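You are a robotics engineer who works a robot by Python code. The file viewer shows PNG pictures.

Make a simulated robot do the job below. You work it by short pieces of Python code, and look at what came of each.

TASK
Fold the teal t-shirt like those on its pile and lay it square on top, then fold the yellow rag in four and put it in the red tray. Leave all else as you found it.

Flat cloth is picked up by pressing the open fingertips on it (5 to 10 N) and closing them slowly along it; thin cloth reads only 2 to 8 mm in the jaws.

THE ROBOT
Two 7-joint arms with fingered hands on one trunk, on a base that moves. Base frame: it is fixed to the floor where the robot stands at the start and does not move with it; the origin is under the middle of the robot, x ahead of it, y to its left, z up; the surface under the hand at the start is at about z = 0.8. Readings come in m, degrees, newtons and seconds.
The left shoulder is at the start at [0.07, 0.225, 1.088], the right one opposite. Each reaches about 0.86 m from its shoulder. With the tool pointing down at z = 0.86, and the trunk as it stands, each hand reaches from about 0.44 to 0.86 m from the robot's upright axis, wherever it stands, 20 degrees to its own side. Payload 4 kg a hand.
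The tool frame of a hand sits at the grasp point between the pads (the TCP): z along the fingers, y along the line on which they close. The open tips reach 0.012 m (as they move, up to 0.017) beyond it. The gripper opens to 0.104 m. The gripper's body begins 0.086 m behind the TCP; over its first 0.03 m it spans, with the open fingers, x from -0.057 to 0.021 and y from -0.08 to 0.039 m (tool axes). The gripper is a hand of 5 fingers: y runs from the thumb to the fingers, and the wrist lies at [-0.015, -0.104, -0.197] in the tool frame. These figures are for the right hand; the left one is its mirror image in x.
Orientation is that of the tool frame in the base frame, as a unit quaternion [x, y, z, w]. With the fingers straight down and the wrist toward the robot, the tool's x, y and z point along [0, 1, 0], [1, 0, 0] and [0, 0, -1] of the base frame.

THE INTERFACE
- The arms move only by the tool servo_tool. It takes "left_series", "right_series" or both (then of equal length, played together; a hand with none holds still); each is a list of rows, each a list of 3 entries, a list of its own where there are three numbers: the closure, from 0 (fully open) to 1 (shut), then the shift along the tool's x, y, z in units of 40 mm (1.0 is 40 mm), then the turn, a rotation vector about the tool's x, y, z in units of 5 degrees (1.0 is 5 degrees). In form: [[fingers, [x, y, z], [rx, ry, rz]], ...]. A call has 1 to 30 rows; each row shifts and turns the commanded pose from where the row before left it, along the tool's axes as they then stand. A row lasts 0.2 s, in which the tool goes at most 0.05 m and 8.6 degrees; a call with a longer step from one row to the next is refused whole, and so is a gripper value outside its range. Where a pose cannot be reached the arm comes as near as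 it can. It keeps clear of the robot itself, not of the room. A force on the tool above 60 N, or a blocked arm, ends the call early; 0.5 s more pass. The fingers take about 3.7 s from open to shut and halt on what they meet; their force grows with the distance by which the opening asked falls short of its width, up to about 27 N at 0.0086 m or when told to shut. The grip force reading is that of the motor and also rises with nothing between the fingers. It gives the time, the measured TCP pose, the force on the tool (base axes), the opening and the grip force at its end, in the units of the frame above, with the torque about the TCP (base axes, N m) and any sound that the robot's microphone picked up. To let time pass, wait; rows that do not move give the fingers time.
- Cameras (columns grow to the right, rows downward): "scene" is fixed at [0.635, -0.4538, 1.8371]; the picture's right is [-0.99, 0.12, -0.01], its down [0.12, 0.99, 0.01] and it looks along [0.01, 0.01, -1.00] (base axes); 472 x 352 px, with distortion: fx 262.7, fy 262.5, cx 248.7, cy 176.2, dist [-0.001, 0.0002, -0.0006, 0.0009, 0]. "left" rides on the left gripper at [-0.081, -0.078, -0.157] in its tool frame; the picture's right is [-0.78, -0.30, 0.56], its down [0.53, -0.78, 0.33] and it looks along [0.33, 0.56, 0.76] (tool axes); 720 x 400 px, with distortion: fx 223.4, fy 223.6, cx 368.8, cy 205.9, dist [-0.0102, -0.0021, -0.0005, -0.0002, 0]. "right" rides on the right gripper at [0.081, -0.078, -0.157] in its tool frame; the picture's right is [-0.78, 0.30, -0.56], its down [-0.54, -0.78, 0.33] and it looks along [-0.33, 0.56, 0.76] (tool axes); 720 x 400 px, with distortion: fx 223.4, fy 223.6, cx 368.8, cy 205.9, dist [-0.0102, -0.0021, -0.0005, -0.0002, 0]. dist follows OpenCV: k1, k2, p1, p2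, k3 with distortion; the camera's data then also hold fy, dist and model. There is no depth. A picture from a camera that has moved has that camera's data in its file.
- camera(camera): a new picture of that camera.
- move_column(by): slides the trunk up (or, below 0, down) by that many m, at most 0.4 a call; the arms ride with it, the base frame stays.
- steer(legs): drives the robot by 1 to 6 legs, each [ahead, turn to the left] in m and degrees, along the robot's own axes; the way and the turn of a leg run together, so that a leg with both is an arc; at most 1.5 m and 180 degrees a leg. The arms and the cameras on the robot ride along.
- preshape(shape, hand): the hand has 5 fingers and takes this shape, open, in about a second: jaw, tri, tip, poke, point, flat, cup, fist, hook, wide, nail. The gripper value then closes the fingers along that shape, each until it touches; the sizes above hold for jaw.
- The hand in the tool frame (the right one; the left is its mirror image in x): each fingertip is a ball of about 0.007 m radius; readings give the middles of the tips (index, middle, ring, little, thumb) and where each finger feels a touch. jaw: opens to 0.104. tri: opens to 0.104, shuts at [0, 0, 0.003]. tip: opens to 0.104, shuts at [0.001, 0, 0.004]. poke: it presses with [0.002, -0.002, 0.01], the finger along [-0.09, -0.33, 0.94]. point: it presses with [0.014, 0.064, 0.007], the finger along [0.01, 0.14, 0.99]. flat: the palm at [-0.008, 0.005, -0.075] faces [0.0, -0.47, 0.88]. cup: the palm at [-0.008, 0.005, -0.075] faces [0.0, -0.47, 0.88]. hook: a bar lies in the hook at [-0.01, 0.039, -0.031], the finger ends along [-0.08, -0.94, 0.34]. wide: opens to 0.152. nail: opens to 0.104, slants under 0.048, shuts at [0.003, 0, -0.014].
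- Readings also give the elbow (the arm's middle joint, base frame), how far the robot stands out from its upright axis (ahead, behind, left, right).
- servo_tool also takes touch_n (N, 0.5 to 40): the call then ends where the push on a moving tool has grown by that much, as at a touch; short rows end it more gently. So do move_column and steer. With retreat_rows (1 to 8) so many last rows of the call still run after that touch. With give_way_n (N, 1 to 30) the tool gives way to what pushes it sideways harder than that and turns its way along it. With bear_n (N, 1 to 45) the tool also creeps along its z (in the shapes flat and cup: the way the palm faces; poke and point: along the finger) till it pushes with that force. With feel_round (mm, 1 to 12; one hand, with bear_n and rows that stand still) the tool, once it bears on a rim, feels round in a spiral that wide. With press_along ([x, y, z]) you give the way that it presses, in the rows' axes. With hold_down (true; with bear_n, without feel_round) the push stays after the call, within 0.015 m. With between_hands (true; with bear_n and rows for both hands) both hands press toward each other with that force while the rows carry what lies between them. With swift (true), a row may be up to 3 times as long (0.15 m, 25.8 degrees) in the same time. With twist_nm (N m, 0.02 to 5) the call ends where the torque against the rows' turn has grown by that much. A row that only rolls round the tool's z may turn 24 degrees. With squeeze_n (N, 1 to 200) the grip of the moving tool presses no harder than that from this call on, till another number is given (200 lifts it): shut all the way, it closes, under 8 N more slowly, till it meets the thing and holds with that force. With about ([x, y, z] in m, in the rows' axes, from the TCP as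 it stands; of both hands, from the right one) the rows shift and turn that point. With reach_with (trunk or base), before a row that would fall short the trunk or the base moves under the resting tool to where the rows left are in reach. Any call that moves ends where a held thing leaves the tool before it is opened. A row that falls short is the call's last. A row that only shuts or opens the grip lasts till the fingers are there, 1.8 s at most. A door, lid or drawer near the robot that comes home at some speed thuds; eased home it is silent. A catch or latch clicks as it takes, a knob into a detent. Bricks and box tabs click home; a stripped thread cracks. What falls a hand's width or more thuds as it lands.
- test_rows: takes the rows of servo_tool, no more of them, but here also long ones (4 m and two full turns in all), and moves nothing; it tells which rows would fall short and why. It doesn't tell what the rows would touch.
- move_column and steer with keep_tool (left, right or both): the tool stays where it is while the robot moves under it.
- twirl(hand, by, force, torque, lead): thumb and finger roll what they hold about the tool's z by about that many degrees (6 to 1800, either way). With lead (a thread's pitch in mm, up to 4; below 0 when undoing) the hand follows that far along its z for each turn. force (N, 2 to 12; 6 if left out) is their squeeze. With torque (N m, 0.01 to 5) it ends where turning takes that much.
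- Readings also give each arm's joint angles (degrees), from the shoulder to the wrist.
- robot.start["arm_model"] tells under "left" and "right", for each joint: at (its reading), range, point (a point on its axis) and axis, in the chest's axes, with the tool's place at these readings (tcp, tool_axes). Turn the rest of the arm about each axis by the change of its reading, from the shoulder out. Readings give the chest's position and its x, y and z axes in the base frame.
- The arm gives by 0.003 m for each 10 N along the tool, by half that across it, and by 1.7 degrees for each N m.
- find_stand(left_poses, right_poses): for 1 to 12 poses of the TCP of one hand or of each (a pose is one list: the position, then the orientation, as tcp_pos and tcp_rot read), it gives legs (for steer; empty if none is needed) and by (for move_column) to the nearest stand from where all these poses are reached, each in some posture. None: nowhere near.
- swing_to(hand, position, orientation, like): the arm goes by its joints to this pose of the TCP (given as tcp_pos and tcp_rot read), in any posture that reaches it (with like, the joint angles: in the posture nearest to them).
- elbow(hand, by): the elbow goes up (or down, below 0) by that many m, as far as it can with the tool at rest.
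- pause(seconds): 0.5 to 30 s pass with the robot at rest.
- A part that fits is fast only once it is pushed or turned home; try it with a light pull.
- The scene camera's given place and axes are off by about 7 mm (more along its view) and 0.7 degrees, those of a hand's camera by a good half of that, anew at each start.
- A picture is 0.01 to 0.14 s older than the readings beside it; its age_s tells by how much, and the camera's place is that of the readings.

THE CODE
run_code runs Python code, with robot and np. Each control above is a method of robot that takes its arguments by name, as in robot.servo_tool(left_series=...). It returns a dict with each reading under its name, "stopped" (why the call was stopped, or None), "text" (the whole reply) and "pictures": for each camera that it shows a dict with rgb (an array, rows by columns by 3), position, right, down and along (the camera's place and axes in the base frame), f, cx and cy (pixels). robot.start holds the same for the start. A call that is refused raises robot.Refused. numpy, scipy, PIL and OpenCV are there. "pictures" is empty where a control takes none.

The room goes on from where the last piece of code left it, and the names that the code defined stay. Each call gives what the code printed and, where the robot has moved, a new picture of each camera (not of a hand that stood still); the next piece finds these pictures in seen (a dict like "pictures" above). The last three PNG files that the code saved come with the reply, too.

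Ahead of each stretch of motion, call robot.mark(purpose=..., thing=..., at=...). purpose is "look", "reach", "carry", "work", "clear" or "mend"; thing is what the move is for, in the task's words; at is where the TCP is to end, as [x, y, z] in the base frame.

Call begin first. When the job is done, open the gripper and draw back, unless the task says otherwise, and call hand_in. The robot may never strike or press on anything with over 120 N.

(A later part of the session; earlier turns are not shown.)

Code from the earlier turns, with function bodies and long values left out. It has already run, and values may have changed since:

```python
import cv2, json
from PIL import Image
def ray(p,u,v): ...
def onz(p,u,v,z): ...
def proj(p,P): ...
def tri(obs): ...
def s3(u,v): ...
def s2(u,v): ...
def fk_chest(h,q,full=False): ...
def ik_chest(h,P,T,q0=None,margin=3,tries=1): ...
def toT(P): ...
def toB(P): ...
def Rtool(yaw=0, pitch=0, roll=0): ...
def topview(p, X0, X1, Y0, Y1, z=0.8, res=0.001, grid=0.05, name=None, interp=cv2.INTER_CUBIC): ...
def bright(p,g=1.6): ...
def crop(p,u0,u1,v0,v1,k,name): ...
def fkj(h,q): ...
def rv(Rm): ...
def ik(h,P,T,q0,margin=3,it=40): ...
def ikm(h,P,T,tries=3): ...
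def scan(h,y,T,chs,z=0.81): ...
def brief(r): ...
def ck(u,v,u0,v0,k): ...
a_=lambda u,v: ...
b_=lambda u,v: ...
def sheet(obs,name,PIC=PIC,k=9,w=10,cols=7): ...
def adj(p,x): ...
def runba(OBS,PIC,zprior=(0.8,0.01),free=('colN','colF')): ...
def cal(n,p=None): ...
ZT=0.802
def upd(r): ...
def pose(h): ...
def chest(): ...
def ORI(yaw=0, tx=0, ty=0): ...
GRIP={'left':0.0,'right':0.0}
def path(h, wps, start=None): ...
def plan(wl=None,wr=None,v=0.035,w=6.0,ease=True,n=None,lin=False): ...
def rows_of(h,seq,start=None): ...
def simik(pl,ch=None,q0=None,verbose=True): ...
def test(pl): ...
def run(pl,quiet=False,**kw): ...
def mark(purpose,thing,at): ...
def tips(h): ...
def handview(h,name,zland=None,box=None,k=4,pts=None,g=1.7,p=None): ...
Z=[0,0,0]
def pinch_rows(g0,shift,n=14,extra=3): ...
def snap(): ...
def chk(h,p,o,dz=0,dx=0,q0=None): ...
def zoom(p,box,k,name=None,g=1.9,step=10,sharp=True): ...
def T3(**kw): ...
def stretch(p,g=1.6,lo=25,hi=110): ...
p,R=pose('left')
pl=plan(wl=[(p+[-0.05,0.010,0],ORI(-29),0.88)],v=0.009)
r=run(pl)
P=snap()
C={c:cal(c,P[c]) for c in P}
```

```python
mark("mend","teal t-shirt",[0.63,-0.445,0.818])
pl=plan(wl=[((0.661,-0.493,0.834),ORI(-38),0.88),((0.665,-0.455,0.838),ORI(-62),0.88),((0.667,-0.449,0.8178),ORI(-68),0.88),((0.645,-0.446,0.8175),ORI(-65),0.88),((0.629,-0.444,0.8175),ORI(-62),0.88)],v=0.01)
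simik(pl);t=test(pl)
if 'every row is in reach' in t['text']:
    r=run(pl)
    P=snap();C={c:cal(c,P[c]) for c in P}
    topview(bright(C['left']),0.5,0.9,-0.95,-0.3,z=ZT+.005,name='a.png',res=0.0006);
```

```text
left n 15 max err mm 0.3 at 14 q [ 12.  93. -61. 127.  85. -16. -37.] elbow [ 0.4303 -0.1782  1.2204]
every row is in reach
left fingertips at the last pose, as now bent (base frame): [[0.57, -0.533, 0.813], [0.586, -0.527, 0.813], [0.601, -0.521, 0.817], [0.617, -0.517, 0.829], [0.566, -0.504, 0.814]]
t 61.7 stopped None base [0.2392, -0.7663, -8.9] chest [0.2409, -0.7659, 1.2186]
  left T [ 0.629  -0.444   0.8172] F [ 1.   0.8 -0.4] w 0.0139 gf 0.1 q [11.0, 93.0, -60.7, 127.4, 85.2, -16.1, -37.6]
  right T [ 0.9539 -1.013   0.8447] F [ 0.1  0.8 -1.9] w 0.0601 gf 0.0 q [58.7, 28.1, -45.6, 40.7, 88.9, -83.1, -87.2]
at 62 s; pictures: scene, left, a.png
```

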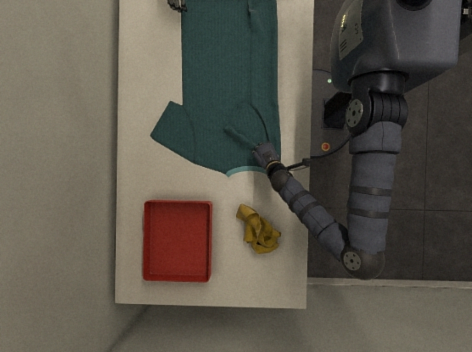

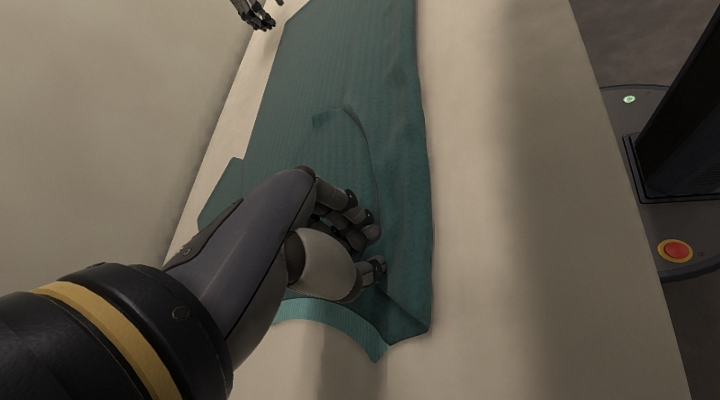

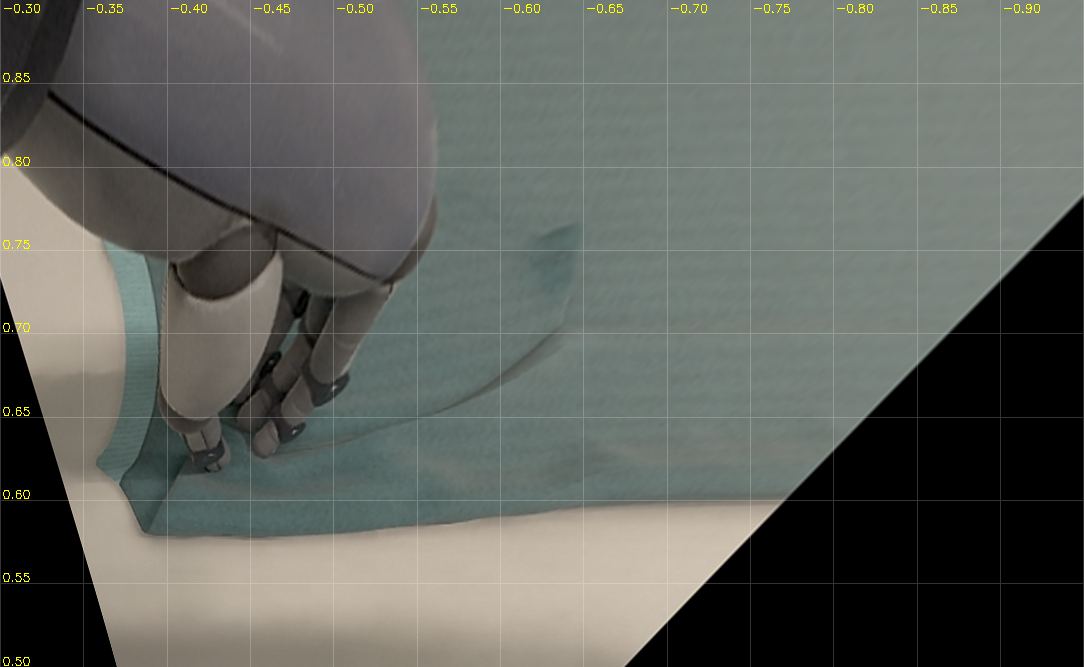

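```python
topview(bright(C['scene']),0.45,1.15,-1.1,-0.25,z=ZT+.002,name='c.png',res=0.0008);
handview('right','b.png',ZT+.002,p=P['right']);
def mask_teal(p):
    im=p['rgb'].astype(np.float32);return (im[...,1]-im[...,0])/(im.sum(2)+30)
def edges(p,Ys,X0=0.48,X1=1.2,z=ZT+.003,thr=0.05):
    m=mask_teal(p);Xs=np.arange(X0,X1,0.001);out=[]
    for Y in Ys:
        uv=proj(p,toB(np.stack([Xs,np.full_like(Xs,Y),np.full_like(Xs,z)],1))).astype(np.float32)
        v=cv2.remap(m,uv[None,:,0],uv[None,:,1],cv2.INTER_LINEAR)[0];i=np.where(v>thr)[0]
        out.append((Y,Xs[i[0]],Xs[i[-1]]) if len(i) else (Y,np.nan,np.nan))
    return np.array(out)
print(edges(C['scene'],np.arange(-0.4,-1.04,-0.05)))
```

```text
[[-0.4    0.66   0.897]
 [-0.45   0.582  0.998]
 [-0.5    0.585  1.08 ]
 [-0.55   0.589  1.064]
 [-0.6    0.594  1.036]
 [-0.65   0.599  0.962]
 [-0.7    0.602  0.964]
 [-0.75   0.603  0.966]
 [-0.8    0.603  0.967]
 [-0.85   0.604  0.97 ]
 [-0.9    0.606  0.972]
 [-0.95   0.608  0.973]
 [-1.     0.612  0.959]]
at 62 s; pictures: c.png, b.png
```

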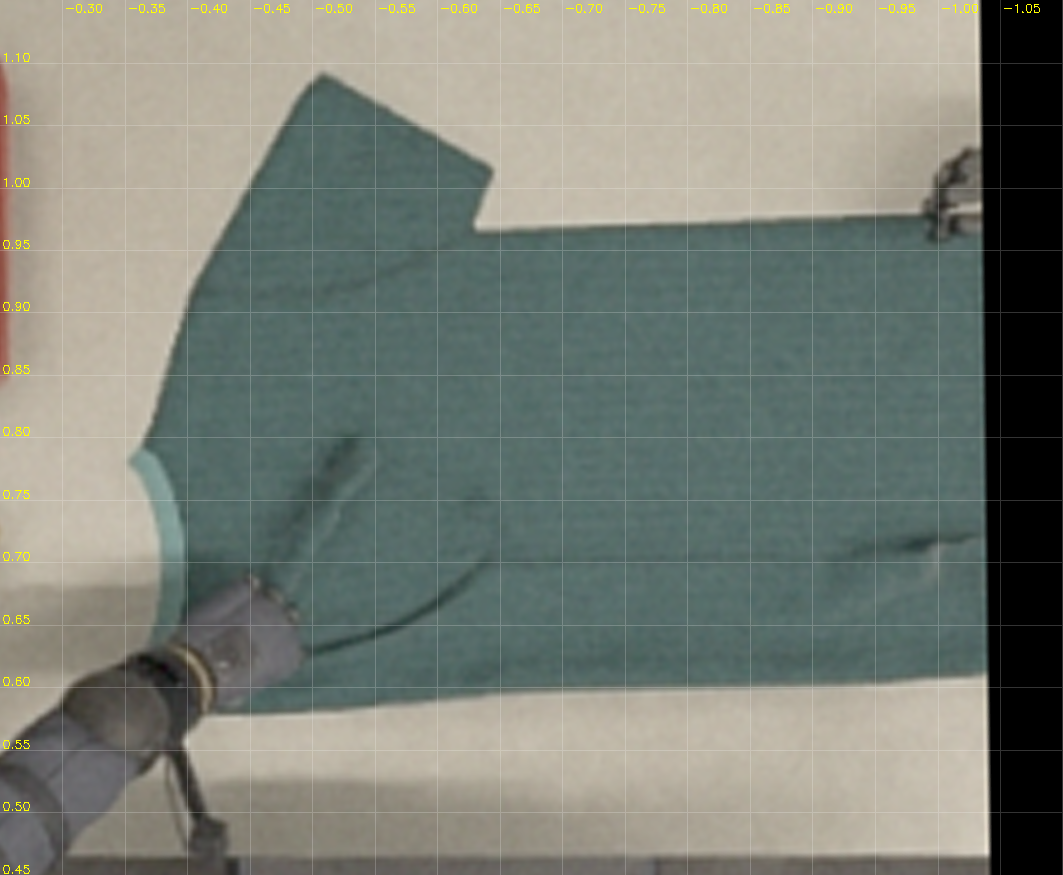

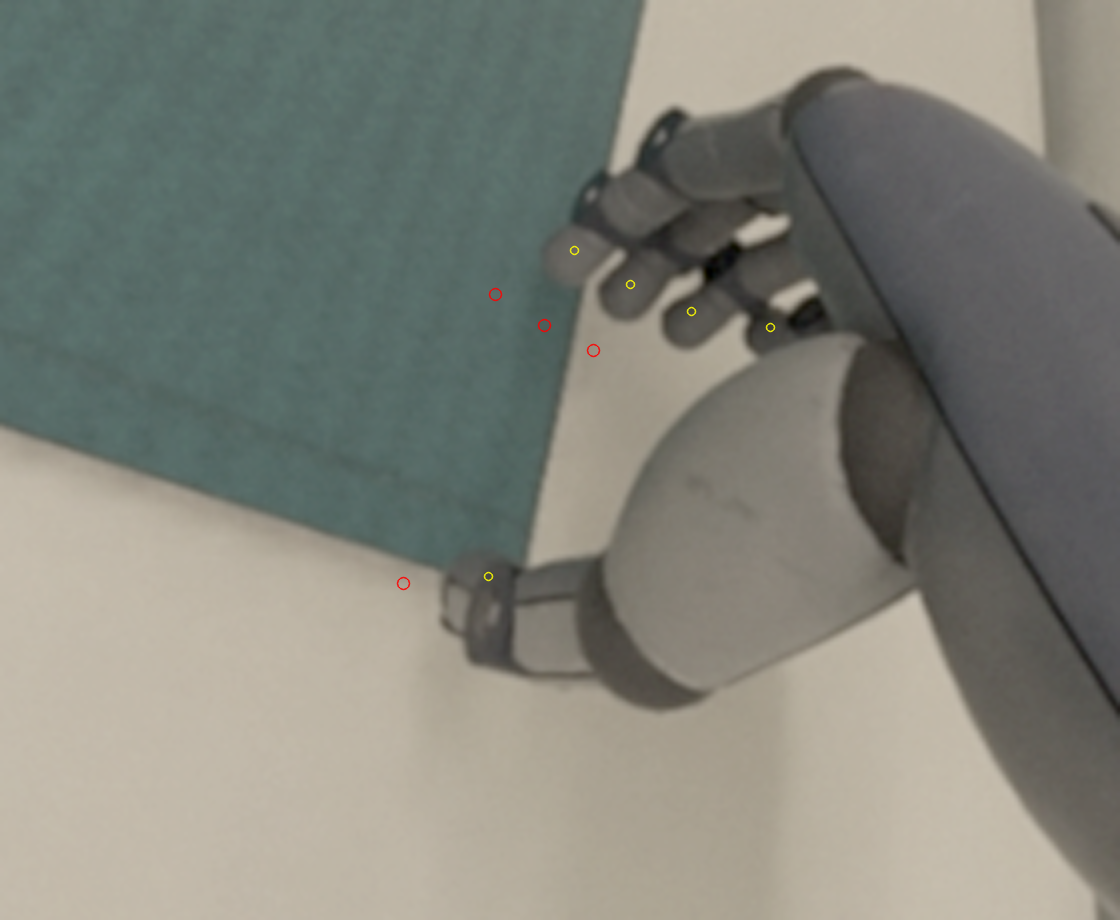

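```python
mark("reach","teal t-shirt",[1.027,-0.529,0.825])
pR,RR=pose('right');pE=np.array([0.956,-0.996,0.826])
wl=[((0.635,-0.446,0.85),ORI(-60),0.85),((0.80,-0.48,0.885),ORI(-45),0.65),((0.99,-0.522,0.865),ORI(-31),0.48),((1.027,-0.529,0.826),ORI(-29),0.46)]
wr=[(pR+(pE-pR)*f,ORI(85+3*f),0.42) for f in (0.05,0.35,0.75,1.0)]
pl=plan(wl,wr,v=0.035);simik(pl);t=test(pl)
if 'every row is in reach' in t['text']:
    r=run(pl)
    P=snap();C={c:cal(c,P[c]) for c in P}
    Image.fromarray(np.hstack([handview('left',None,k=3,p=P['left'],zland=ZT+.002),handview('right',None,k=3,p=P['right'],zland=ZT+.002)])).save('a.png')
```

```text
left n 16 max err mm 0.3 at 0 q [ 51.  30. -50.  62.  58. -51.  -9.] elbow [ 0.6505 -0.3624  1.045 ]
right n 16 max err mm 0.1 at 13 q [ 59.  24. -47.  36.  88. -83. -92.] elbow [ 0.661  -1.09    1.0743]
every row is in reach
left fingertips at the last pose, as now bent (base frame): [[0.963, -0.662, 0.822], [0.973, -0.648, 0.823], [0.983, -0.636, 0.826], [0.994, -0.624, 0.838], [0.944, -0.641, 0.823]]
right fingertips at the last pose, as now bent (base frame): [[0.827, -1.067, 0.822], [0.844, -1.07, 0.822], [0.861, -1.072, 0.826], [0.875, -1.073, 0.838], [0.822, -1.142, 0.823]]
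t 65.4 stopped None base [0.2392, -0.7663, -8.9] chest [0.241, -0.7661, 1.2176]
  left T [ 1.0274 -0.5287  0.8264] F [ 0.6  0.7 -1.4] w 0.0542 gf 0.1 q [51.6, 30.8, -51.2, 62.2, 58.9, -51.2, -8.0]
  right T [ 0.9558 -0.9962  0.8266] F [-2.2 -0.2  2. ] w 0.0601 gf 0.0 q [59.3, 24.5, -46.6, 36.3, 87.6, -82.7, -91.1]
at 65 s; pictures: scene, right, left, a.png
```

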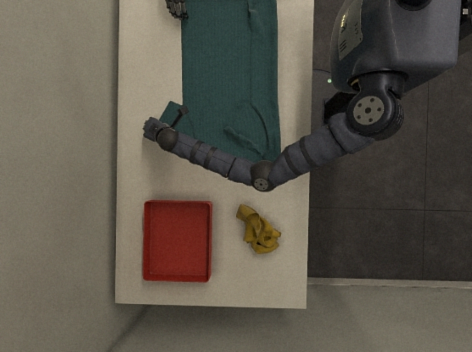

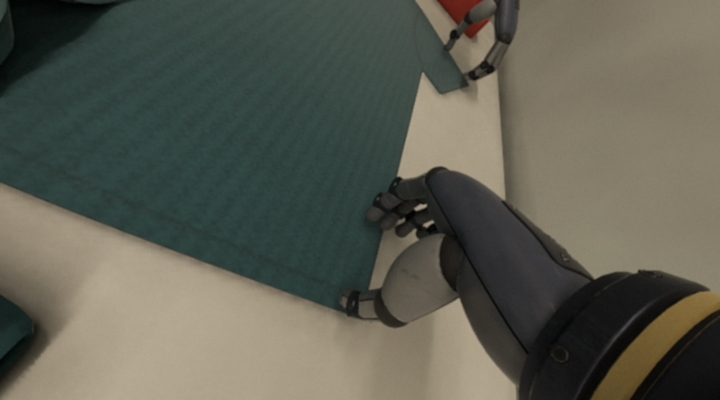

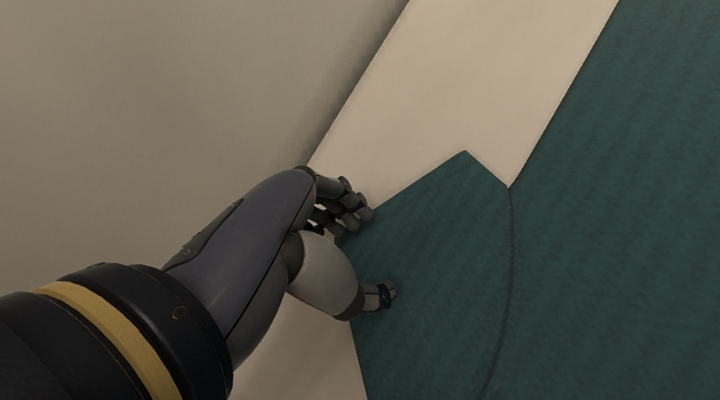

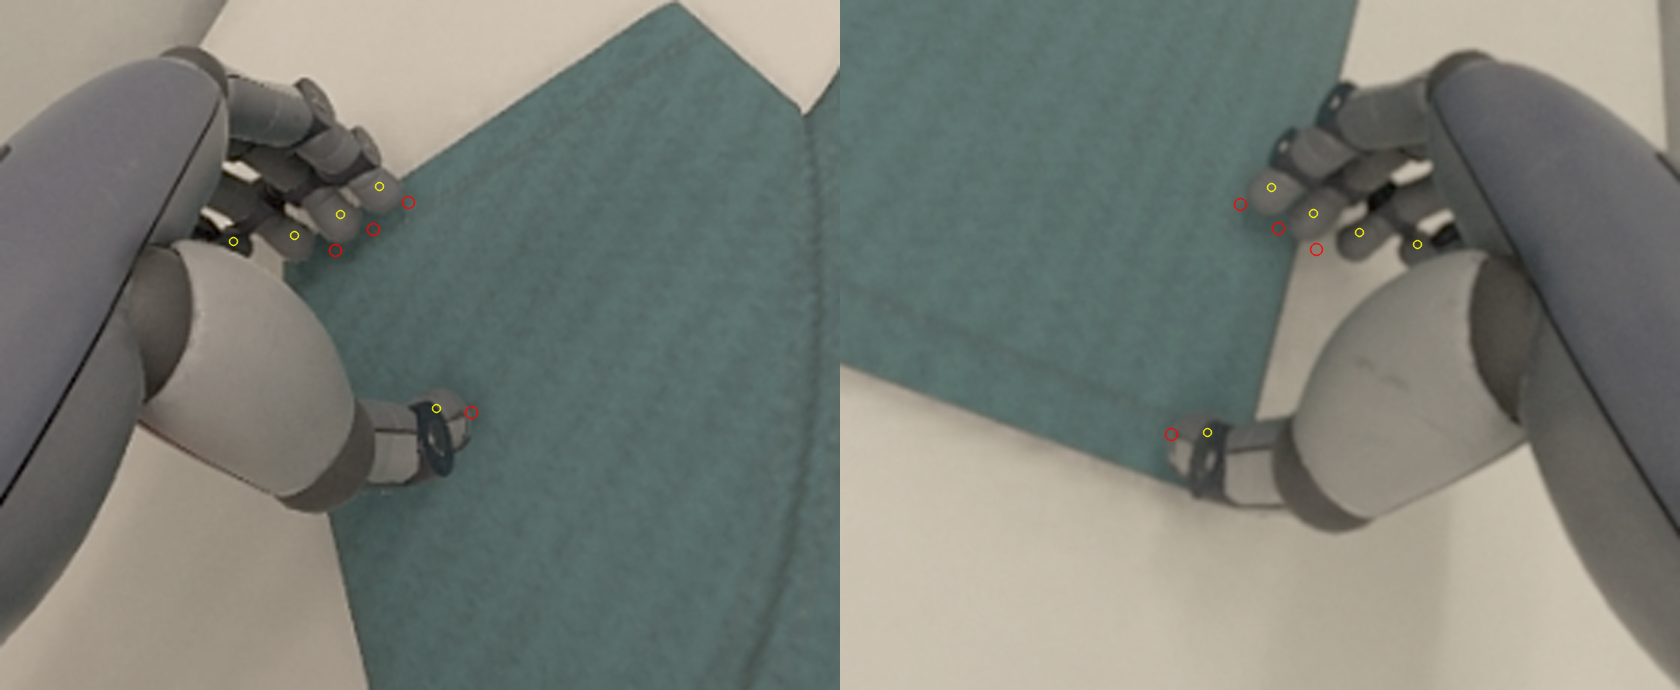

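```python
mark("work","teal t-shirt",[1.005,-0.517,0.813])
pl=plan(wl=[((1.026,-0.529,0.8165),ORI(-29),0.46)],wr=[((0.956,-0.996,0.8165),ORI(88),0.42)],v=0.006,ease=False)
r=run(pl,quiet=True)
r=upd(robot.servo_tool(left_series=[[0.46,Z,Z]]*4,right_series=[[0.42,Z,Z]]*4,bear_n=7));brief(r)
r=upd(robot.servo_tool(left_series=pinch_rows(0.46,-0.026),right_series=pinch_rows(0.42,0.024),bear_n=7))
GRIP.update(left=1.0,right=1.0);brief(r)
P=snap();C={c:cal(c,P[c]) for c in P}
Image.fromarray(np.hstack([handview('left',None,k=3,p=P['left']),handview('right',None,k=3,p=P['right'])])).save('a.png')
print(edges(C['scene'],np.arange(-0.4,-1.04,-0.05)))
```

```text
t 67.4 stopped None base [0.2392, -0.7663, -8.9] chest [0.2392, -0.7657, 1.2177]
  left T [ 1.0266 -0.5289  0.8128] F [-0.1  1.5  6. ] w 0.0554 gf 0.0 q [50.6, 29.9, -51.1, 60.1, 59.1, -49.3, -9.6]
  right T [ 0.9557 -0.9953  0.8141] F [-1.1  1.1  5.1] w 0.0605 gf 0.0 q [58.9, 23.4, -46.1, 33.3, 87.7, -81.5, -93.9]
t 71.3 stopped None base [0.2392, -0.7663, -8.9] chest [0.2381, -0.766, 1.2176]
  left T [ 1.0034 -0.5168  0.813 ] F [0.8 1.3 8.3] w 0.0076 gf 27.4 q [47.2, 34.4, -50.3, 67.6, 58.5, -49.5, -6.8]
  right T [ 0.9571 -0.9718  0.8133] F [-0.4 -0.3  7.2] w 0.0117 gf 27.2 q [58.1, 22.0, -46.1, 35.4, 86.9, -80.2, -91.3]
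[[-0.4    0.61   0.673]
 [-0.45   0.606  0.812]
 [-0.5    0.603  0.926]
 [-0.55   0.605  1.015]
 [-0.6    0.608  1.023]
 [-0.65   0.61   0.975]
 [-0.7    0.609  0.976]
 [-0.75   0.609  0.977]
 [-0.8    0.609  0.978]
 [-0.85   0.61   0.977]
 [-0.9    0.613  0.976]
 [-0.95   0.617  0.964]
 [-1.     0.623  0.921]]
at 71 s; pictures: scene, right, left, a.png
```

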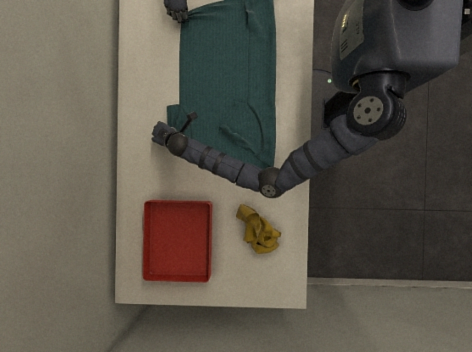

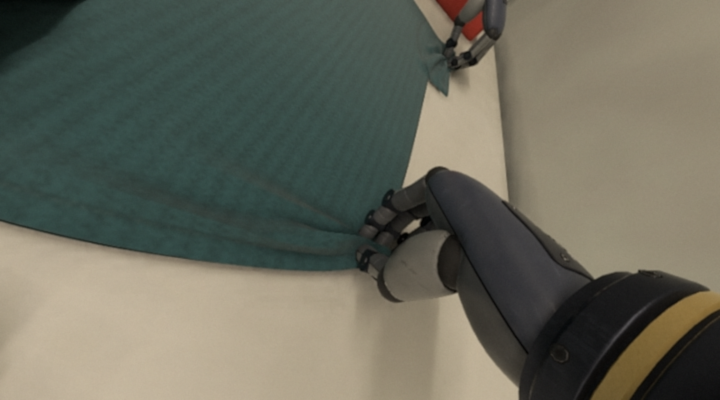

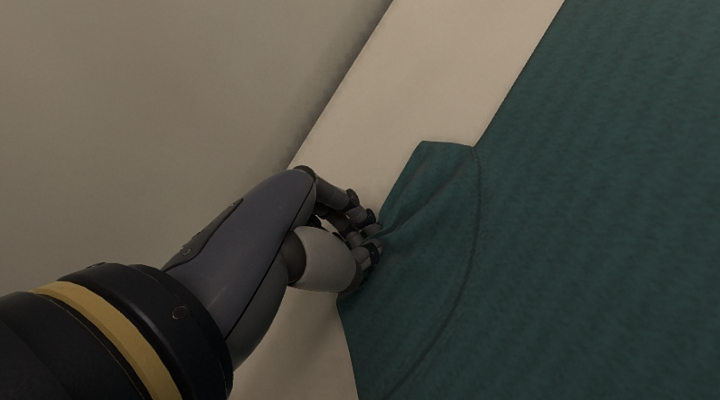

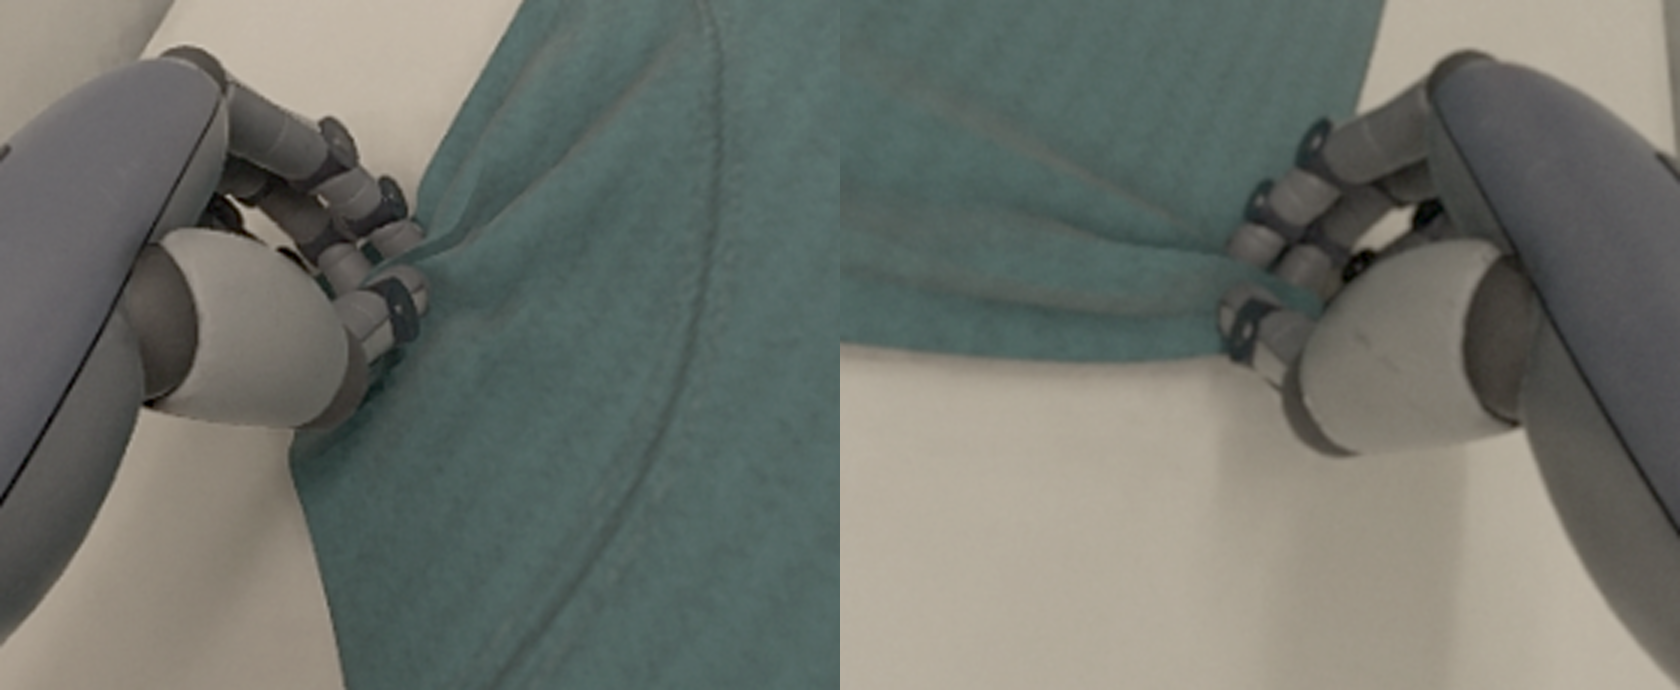

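```python
mark("work","teal t-shirt",[0.79,-0.517,0.852])
wl=[((0.988,-0.517,0.848),Rtool(-24,5),1),((0.945,-0.517,0.888),Rtool(-14,14),1),((0.885,-0.517,0.903),Rtool(-2,24),1),((0.825,-0.517,0.882),Rtool(10,34),1),((0.79,-0.517,0.852),Rtool(16,38),1)]
wr=[((0.950,-0.974,0.834),ORI(89,6),1),((0.928,-0.977,0.854),ORI(90,17),1),((0.897,-0.979,0.861),ORI(90,30),1),((0.868,-0.979,0.852),ORI(90,42),1),((0.853,-0.979,0.838),ORI(90,48),1)]
pl=plan(wl,wr,v=0.02);simik(pl);t=test(pl)
if 'every row is in reach' in t['text']:
    r=run(pl)
    P=snap();C={c:cal(c,P[c]) for c in P}
    topview(bright(C['scene']),0.45,1.15,-1.1,-0.25,z=ZT+.005,name='c.png',res=0.0008);
    print(edges(C['scene'],np.arange(-0.4,-1.04,-0.05)))
```

```text
left n 17 max err mm 0.1 at 16 q [ -9.  36. -38. 125. -51. -68.  80.] elbow [ 0.3845 -0.3258  0.9434]
right n 17 max err mm 0.2 at 15 q [ 12.  54. -33. 105.  79. -30. -94.] elbow [ 0.4419 -1.2221  1.0248]
every row is in reach
left fingertips at the last pose, as now bent (base frame): [[0.736, -0.614, 0.852], [0.73, -0.596, 0.851], [0.723, -0.581, 0.85], [0.715, -0.566, 0.862], [0.721, -0.612, 0.847]]
right fingertips at the last pose, as now bent (base frame): [[0.727, -1.062, 0.826], [0.739, -1.064, 0.838], [0.747, -1.069, 0.853], [0.749, -1.067, 0.872], [0.726, -1.079, 0.831]]
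t 75.2 stopped None base [0.2392, -0.7663, -8.9] chest [0.2408, -0.766, 1.2184]
  left T [ 0.7901 -0.5161  0.847 ] F [ 1.9 -1.1 -1.3] w 0.0016 gf 27.0 q [-10.4, 34.8, -36.9, 124.1, -51.7, -66.7, 79.3]
  right T [ 0.8533 -0.9793  0.8323] F [-1.   1.4 -0.4] w 0.0086 gf 26.9 q [11.2, 53.6, -32.4, 104.7, 79.0, -31.0, -95.3]
[[-0.4    0.61   0.874]
 [-0.45   0.606  0.881]
 [-0.5    0.602  0.884]
 [-0.55   0.817  0.884]
 [-0.6    0.616  0.884]
 [-0.65   0.612  0.883]
 [-0.7    0.609  0.883]
 [-0.75   0.609  0.885]
 [-0.8    0.609  0.885]
 [-0.85   0.611  0.885]
 [-0.9    0.613  0.885]
 [-0.95   0.616  0.879]
 [-1.     0.622  0.783]]
at 75 s; pictures: scene, right, left, c.png
```

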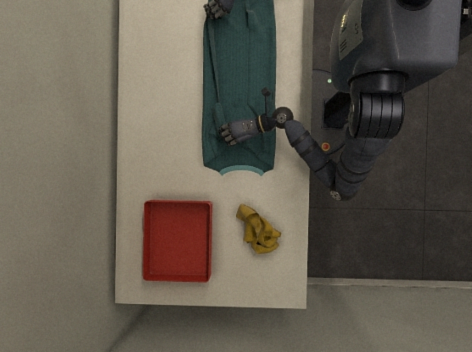

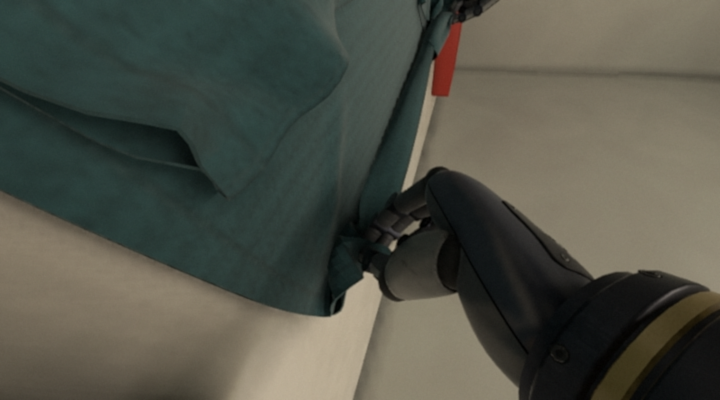

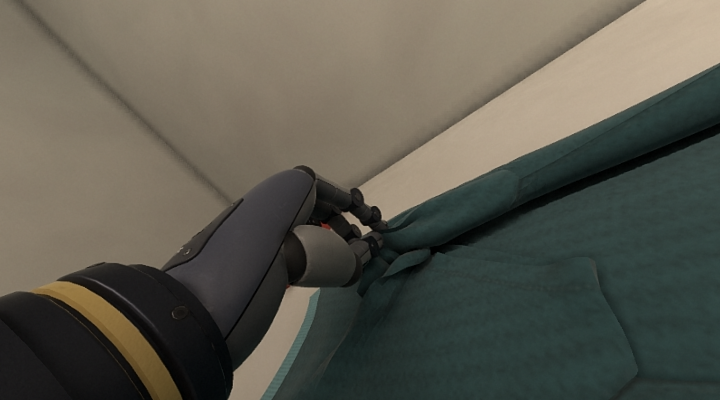

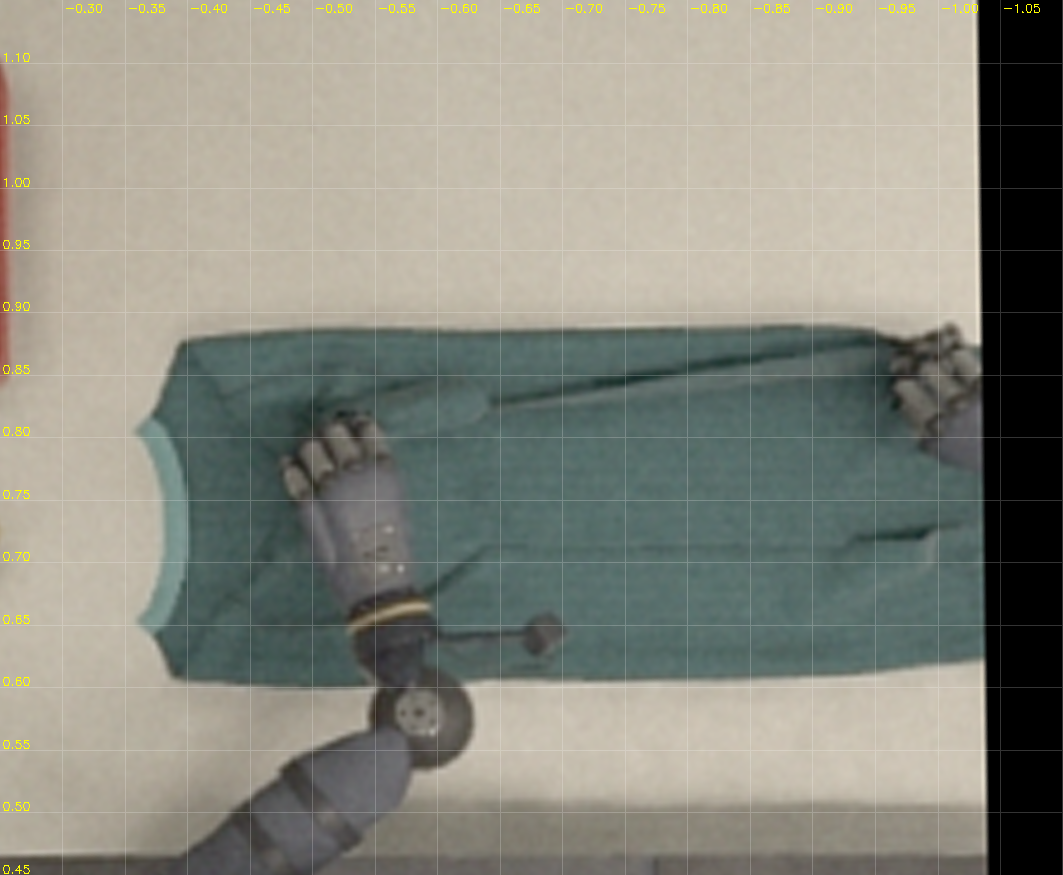

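```python
zoom(P['left'],(300,640,120,340),4,'a.png',step=20,g=2.2);zoom(P['right'],(270,450,140,340),6,'b.png',step=20,g=2.2);zoom(P['scene'],(190,290,0,180),7,'c.png');
```

```text
at 75 s; pictures: a.png, b.png, c.png
```

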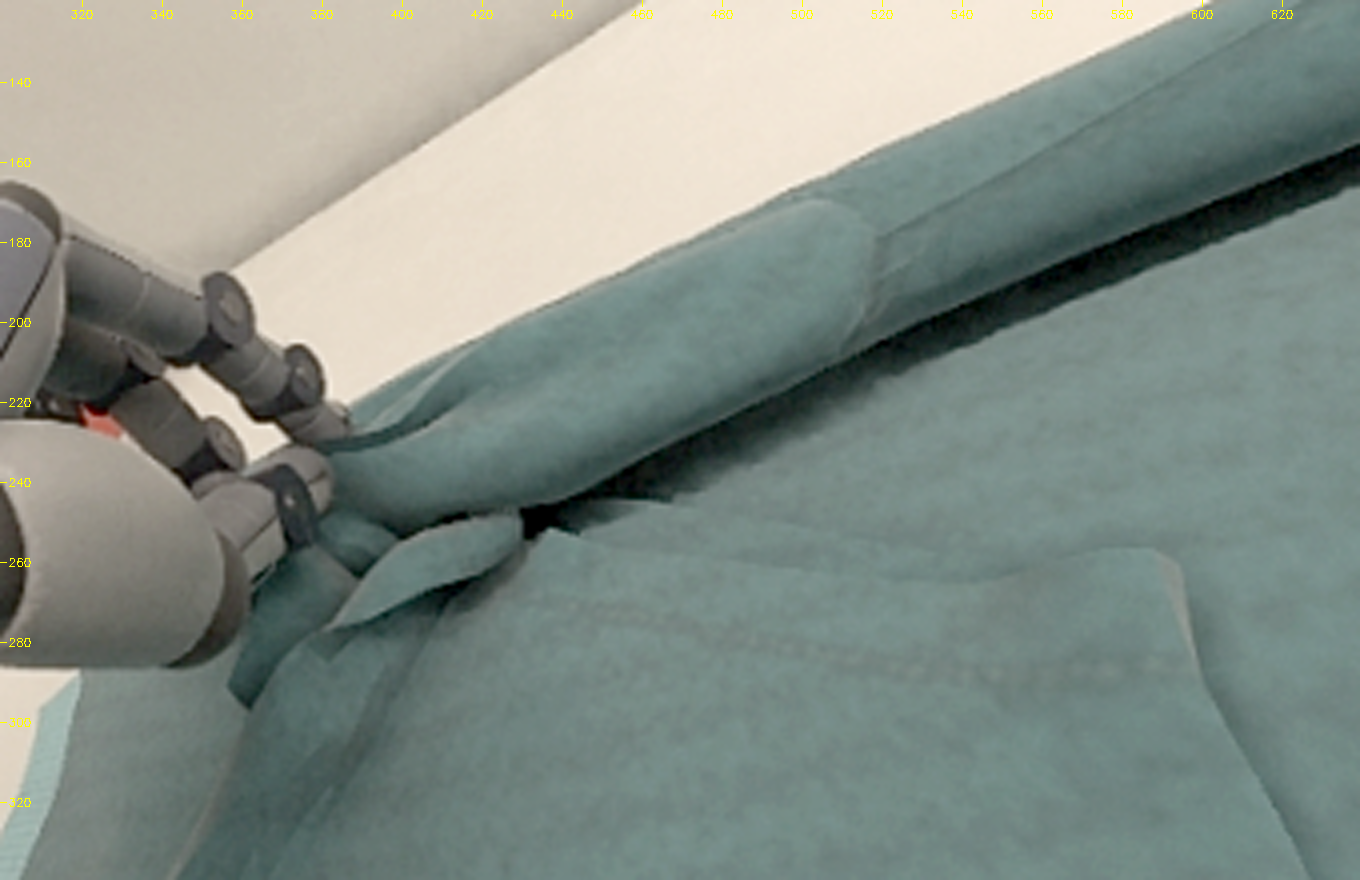

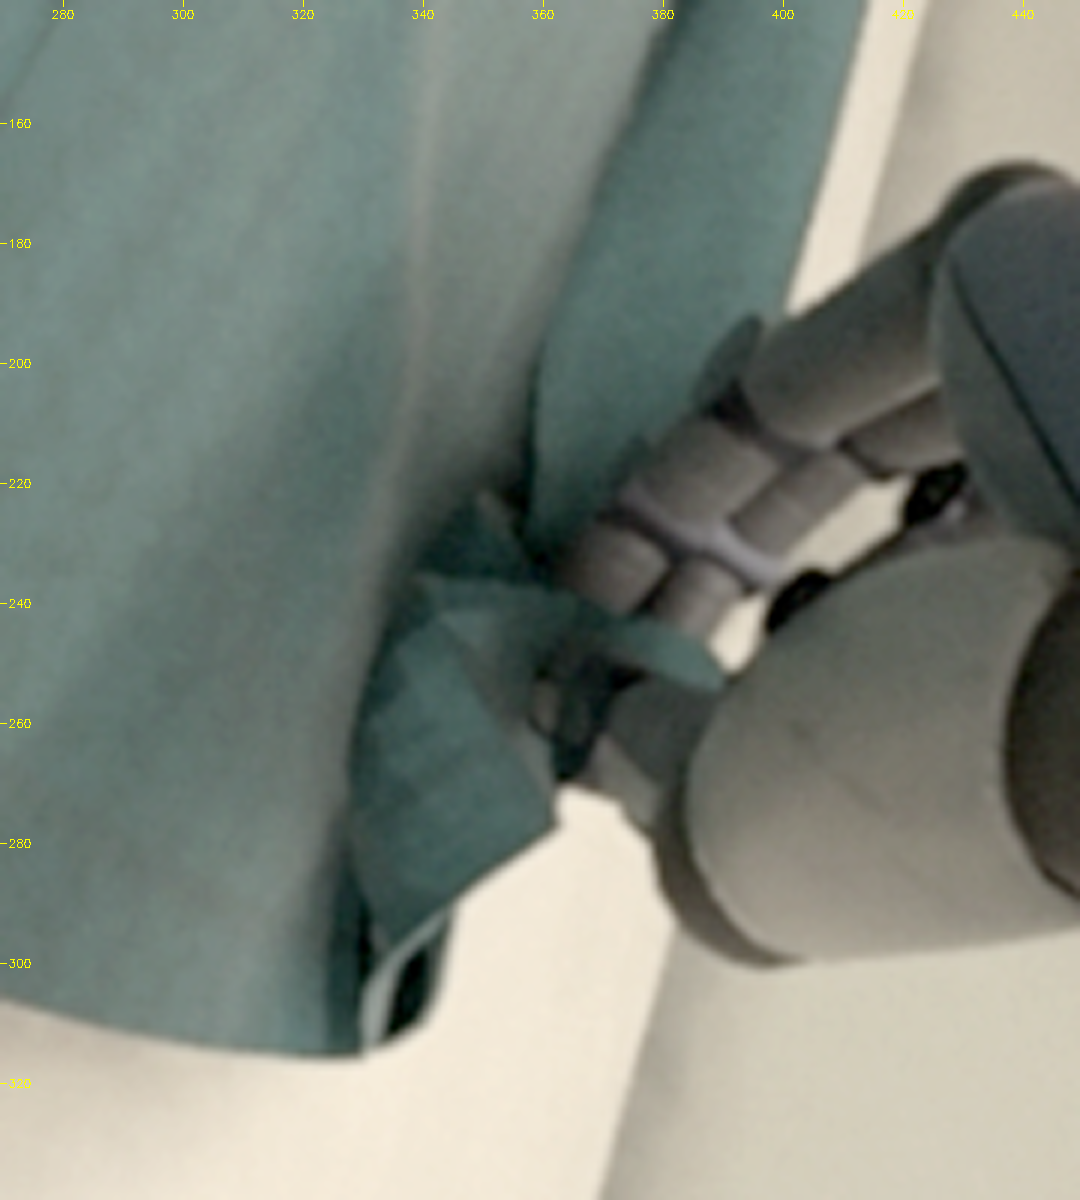

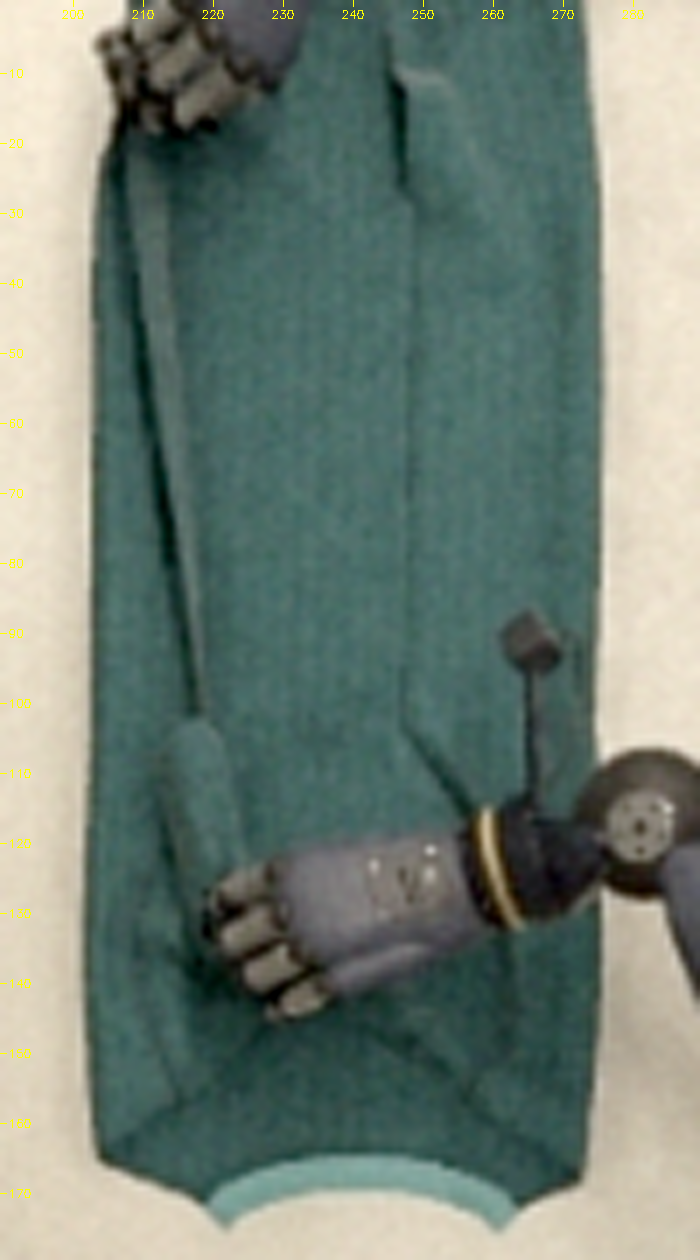

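```python
mark("clear","teal t-shirt",[0.73,-0.51,0.90])
wl=[((0.782,-0.516,0.846),Rtool(16,40),0.82),((0.758,-0.518,0.856),Rtool(14,38),0.6),((0.74,-0.505,0.91),Rtool(-5,20),0.45)]
wr=[((0.843,-0.986,0.832),ORI(90,52),0.82),((0.815,-0.999,0.838),ORI(90,48),0.6),((0.785,-1.0,0.90),ORI(80,22),0.45)]
pl=plan(wl,wr,v=0.022);simik(pl);t=test(pl)
if 'every row is in reach' in t['text']:
    r=run(pl)
    P=snap();C={c:cal(c,P[c]) for c in P}
    topview(bright(C['scene']),0.45,1.15,-1.1,-0.25,z=ZT+.005,name='c.png',res=0.0008);
    print(edges(C['scene'],np.arange(-0.4,-1.04,-0.05)))
    zoom(P['left'],(300,720,0,400),3,'a.png',step=20,g=2.2);zoom(P['right'],(100,520,0,400),3,'b.png',step=20,g=2.2)
```

```text
left n 14 max err mm 8.9 at 13 q [-12.  63. -24. 143.  -5. -59.  66.] elbow [ 0.4039 -0.2172  1.0617]
right n 14 max err mm 0.2 at 5 q [ 15.  66. -27. 116.  87. -50. -63.] elbow [ 0.4375 -1.2585  1.0874]
left hand would fall short: row 14 (row 14: joint 4 at its end (1 is at the shoulder); short by 0.006 m and 1.0 degrees; the last pose is in reach with the trunk moved by 0.05 m; with reach_with the robot looks for a place from which the rows are in reach)
left fingertips at the last pose, as now bent (base frame): [[0.686, -0.607, 0.909], [0.679, -0.581, 0.91], [0.683, -0.566, 0.91], [0.684, -0.55, 0.923], [0.675, -0.598, 0.912]]
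right fingertips at the last pose, as now bent (base frame): [[0.661, -1.074, 0.896], [0.672, -1.079, 0.901], [0.684, -1.088, 0.911], [0.693, -1.09, 0.927], [0.656, -1.09, 0.9]]
at 75 s; pictures: scene
```

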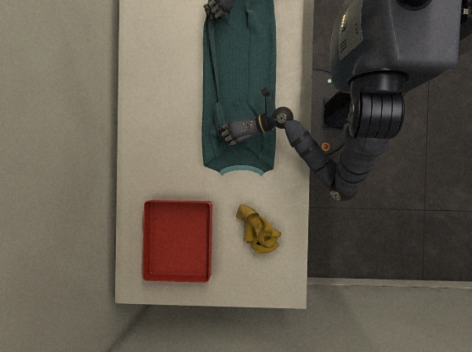

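```python
wl[-1]=((0.755,-0.49,0.905),Rtool(0,15),0.45)
pl=plan(wl,wr,v=0.022);simik(pl);t=test(pl)
if 'every row is in reach' in t['text']:
    r=run(pl)
    P=snap();C={c:cal(c,P[c]) for c in P}
    topview(bright(C['scene']),0.45,1.15,-1.1,-0.25,z=ZT+.005,name='c.png',res=0.0008);
    print(edges(C['scene'],np.arange(-0.4,-1.04,-0.05)))
    zoom(P['left'],(300,720,0,400),3,'a.png',step=20,g=2.2);zoom(P['right'],(100,520,0,400),3,'b.png',step=20,g=2.2)
```

```text
left n 14 max err mm 0.2 at 3 q [ -6.  61. -25. 142.   4. -69.  64.] elbow [ 0.4212 -0.2238  1.0504]
right n 14 max err mm 0.2 at 5 q [ 15.  66. -27. 116.  87. -50. -63.] elbow [ 0.4375 -1.2585  1.0874]
every row is in reach
left fingertips at the last pose, as now bent (base frame): [[0.704, -0.593, 0.903], [0.694, -0.568, 0.904], [0.697, -0.552, 0.905], [0.698, -0.537, 0.918], [0.693, -0.585, 0.907]]
right fingertips at the last pose, as now bent (base frame): [[0.661, -1.074, 0.896], [0.672, -1.079, 0.901], [0.684, -1.088, 0.911], [0.693, -1.09, 0.927], [0.656, -1.09, 0.9]]
t 78.7 stopped None base [0.2392, -0.7663, -8.9] chest [0.2407, -0.7658, 1.2186]
  left T [ 0.7549 -0.4897  0.9051] F [-0.4  0.1 -1.9] w 0.0563 gf 0.0 q [-5.6, 61.4, -24.9, 142.0, 3.7, -68.2, 63.9]
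  right T [ 0.7842 -0.9999  0.9   ] F [ 2.   1.5 -0.9] w 0.0567 gf 0.1 q [14.7, 66.6, -27.4, 116.4, 86.6, -49.3, -62.6]
[[-0.4    0.611  0.875]
 [-0.45   0.605  0.881]
 [-0.5    0.828  0.885]
 [-0.55   0.61   0.884]
 [-0.6    0.611  0.884]
 [-0.65   0.627  0.883]
 [-0.7    0.609  0.883]
 [-0.75   0.608  0.884]
 [-0.8    0.609  0.883]
 [-0.85   0.611  0.885]
 [-0.9    0.613  0.884]
 [-0.95   0.616  0.88 ]
 [-1.     0.622  0.871]]
at 79 s; pictures: scene, right, left, c.png, a.png, b.png
```

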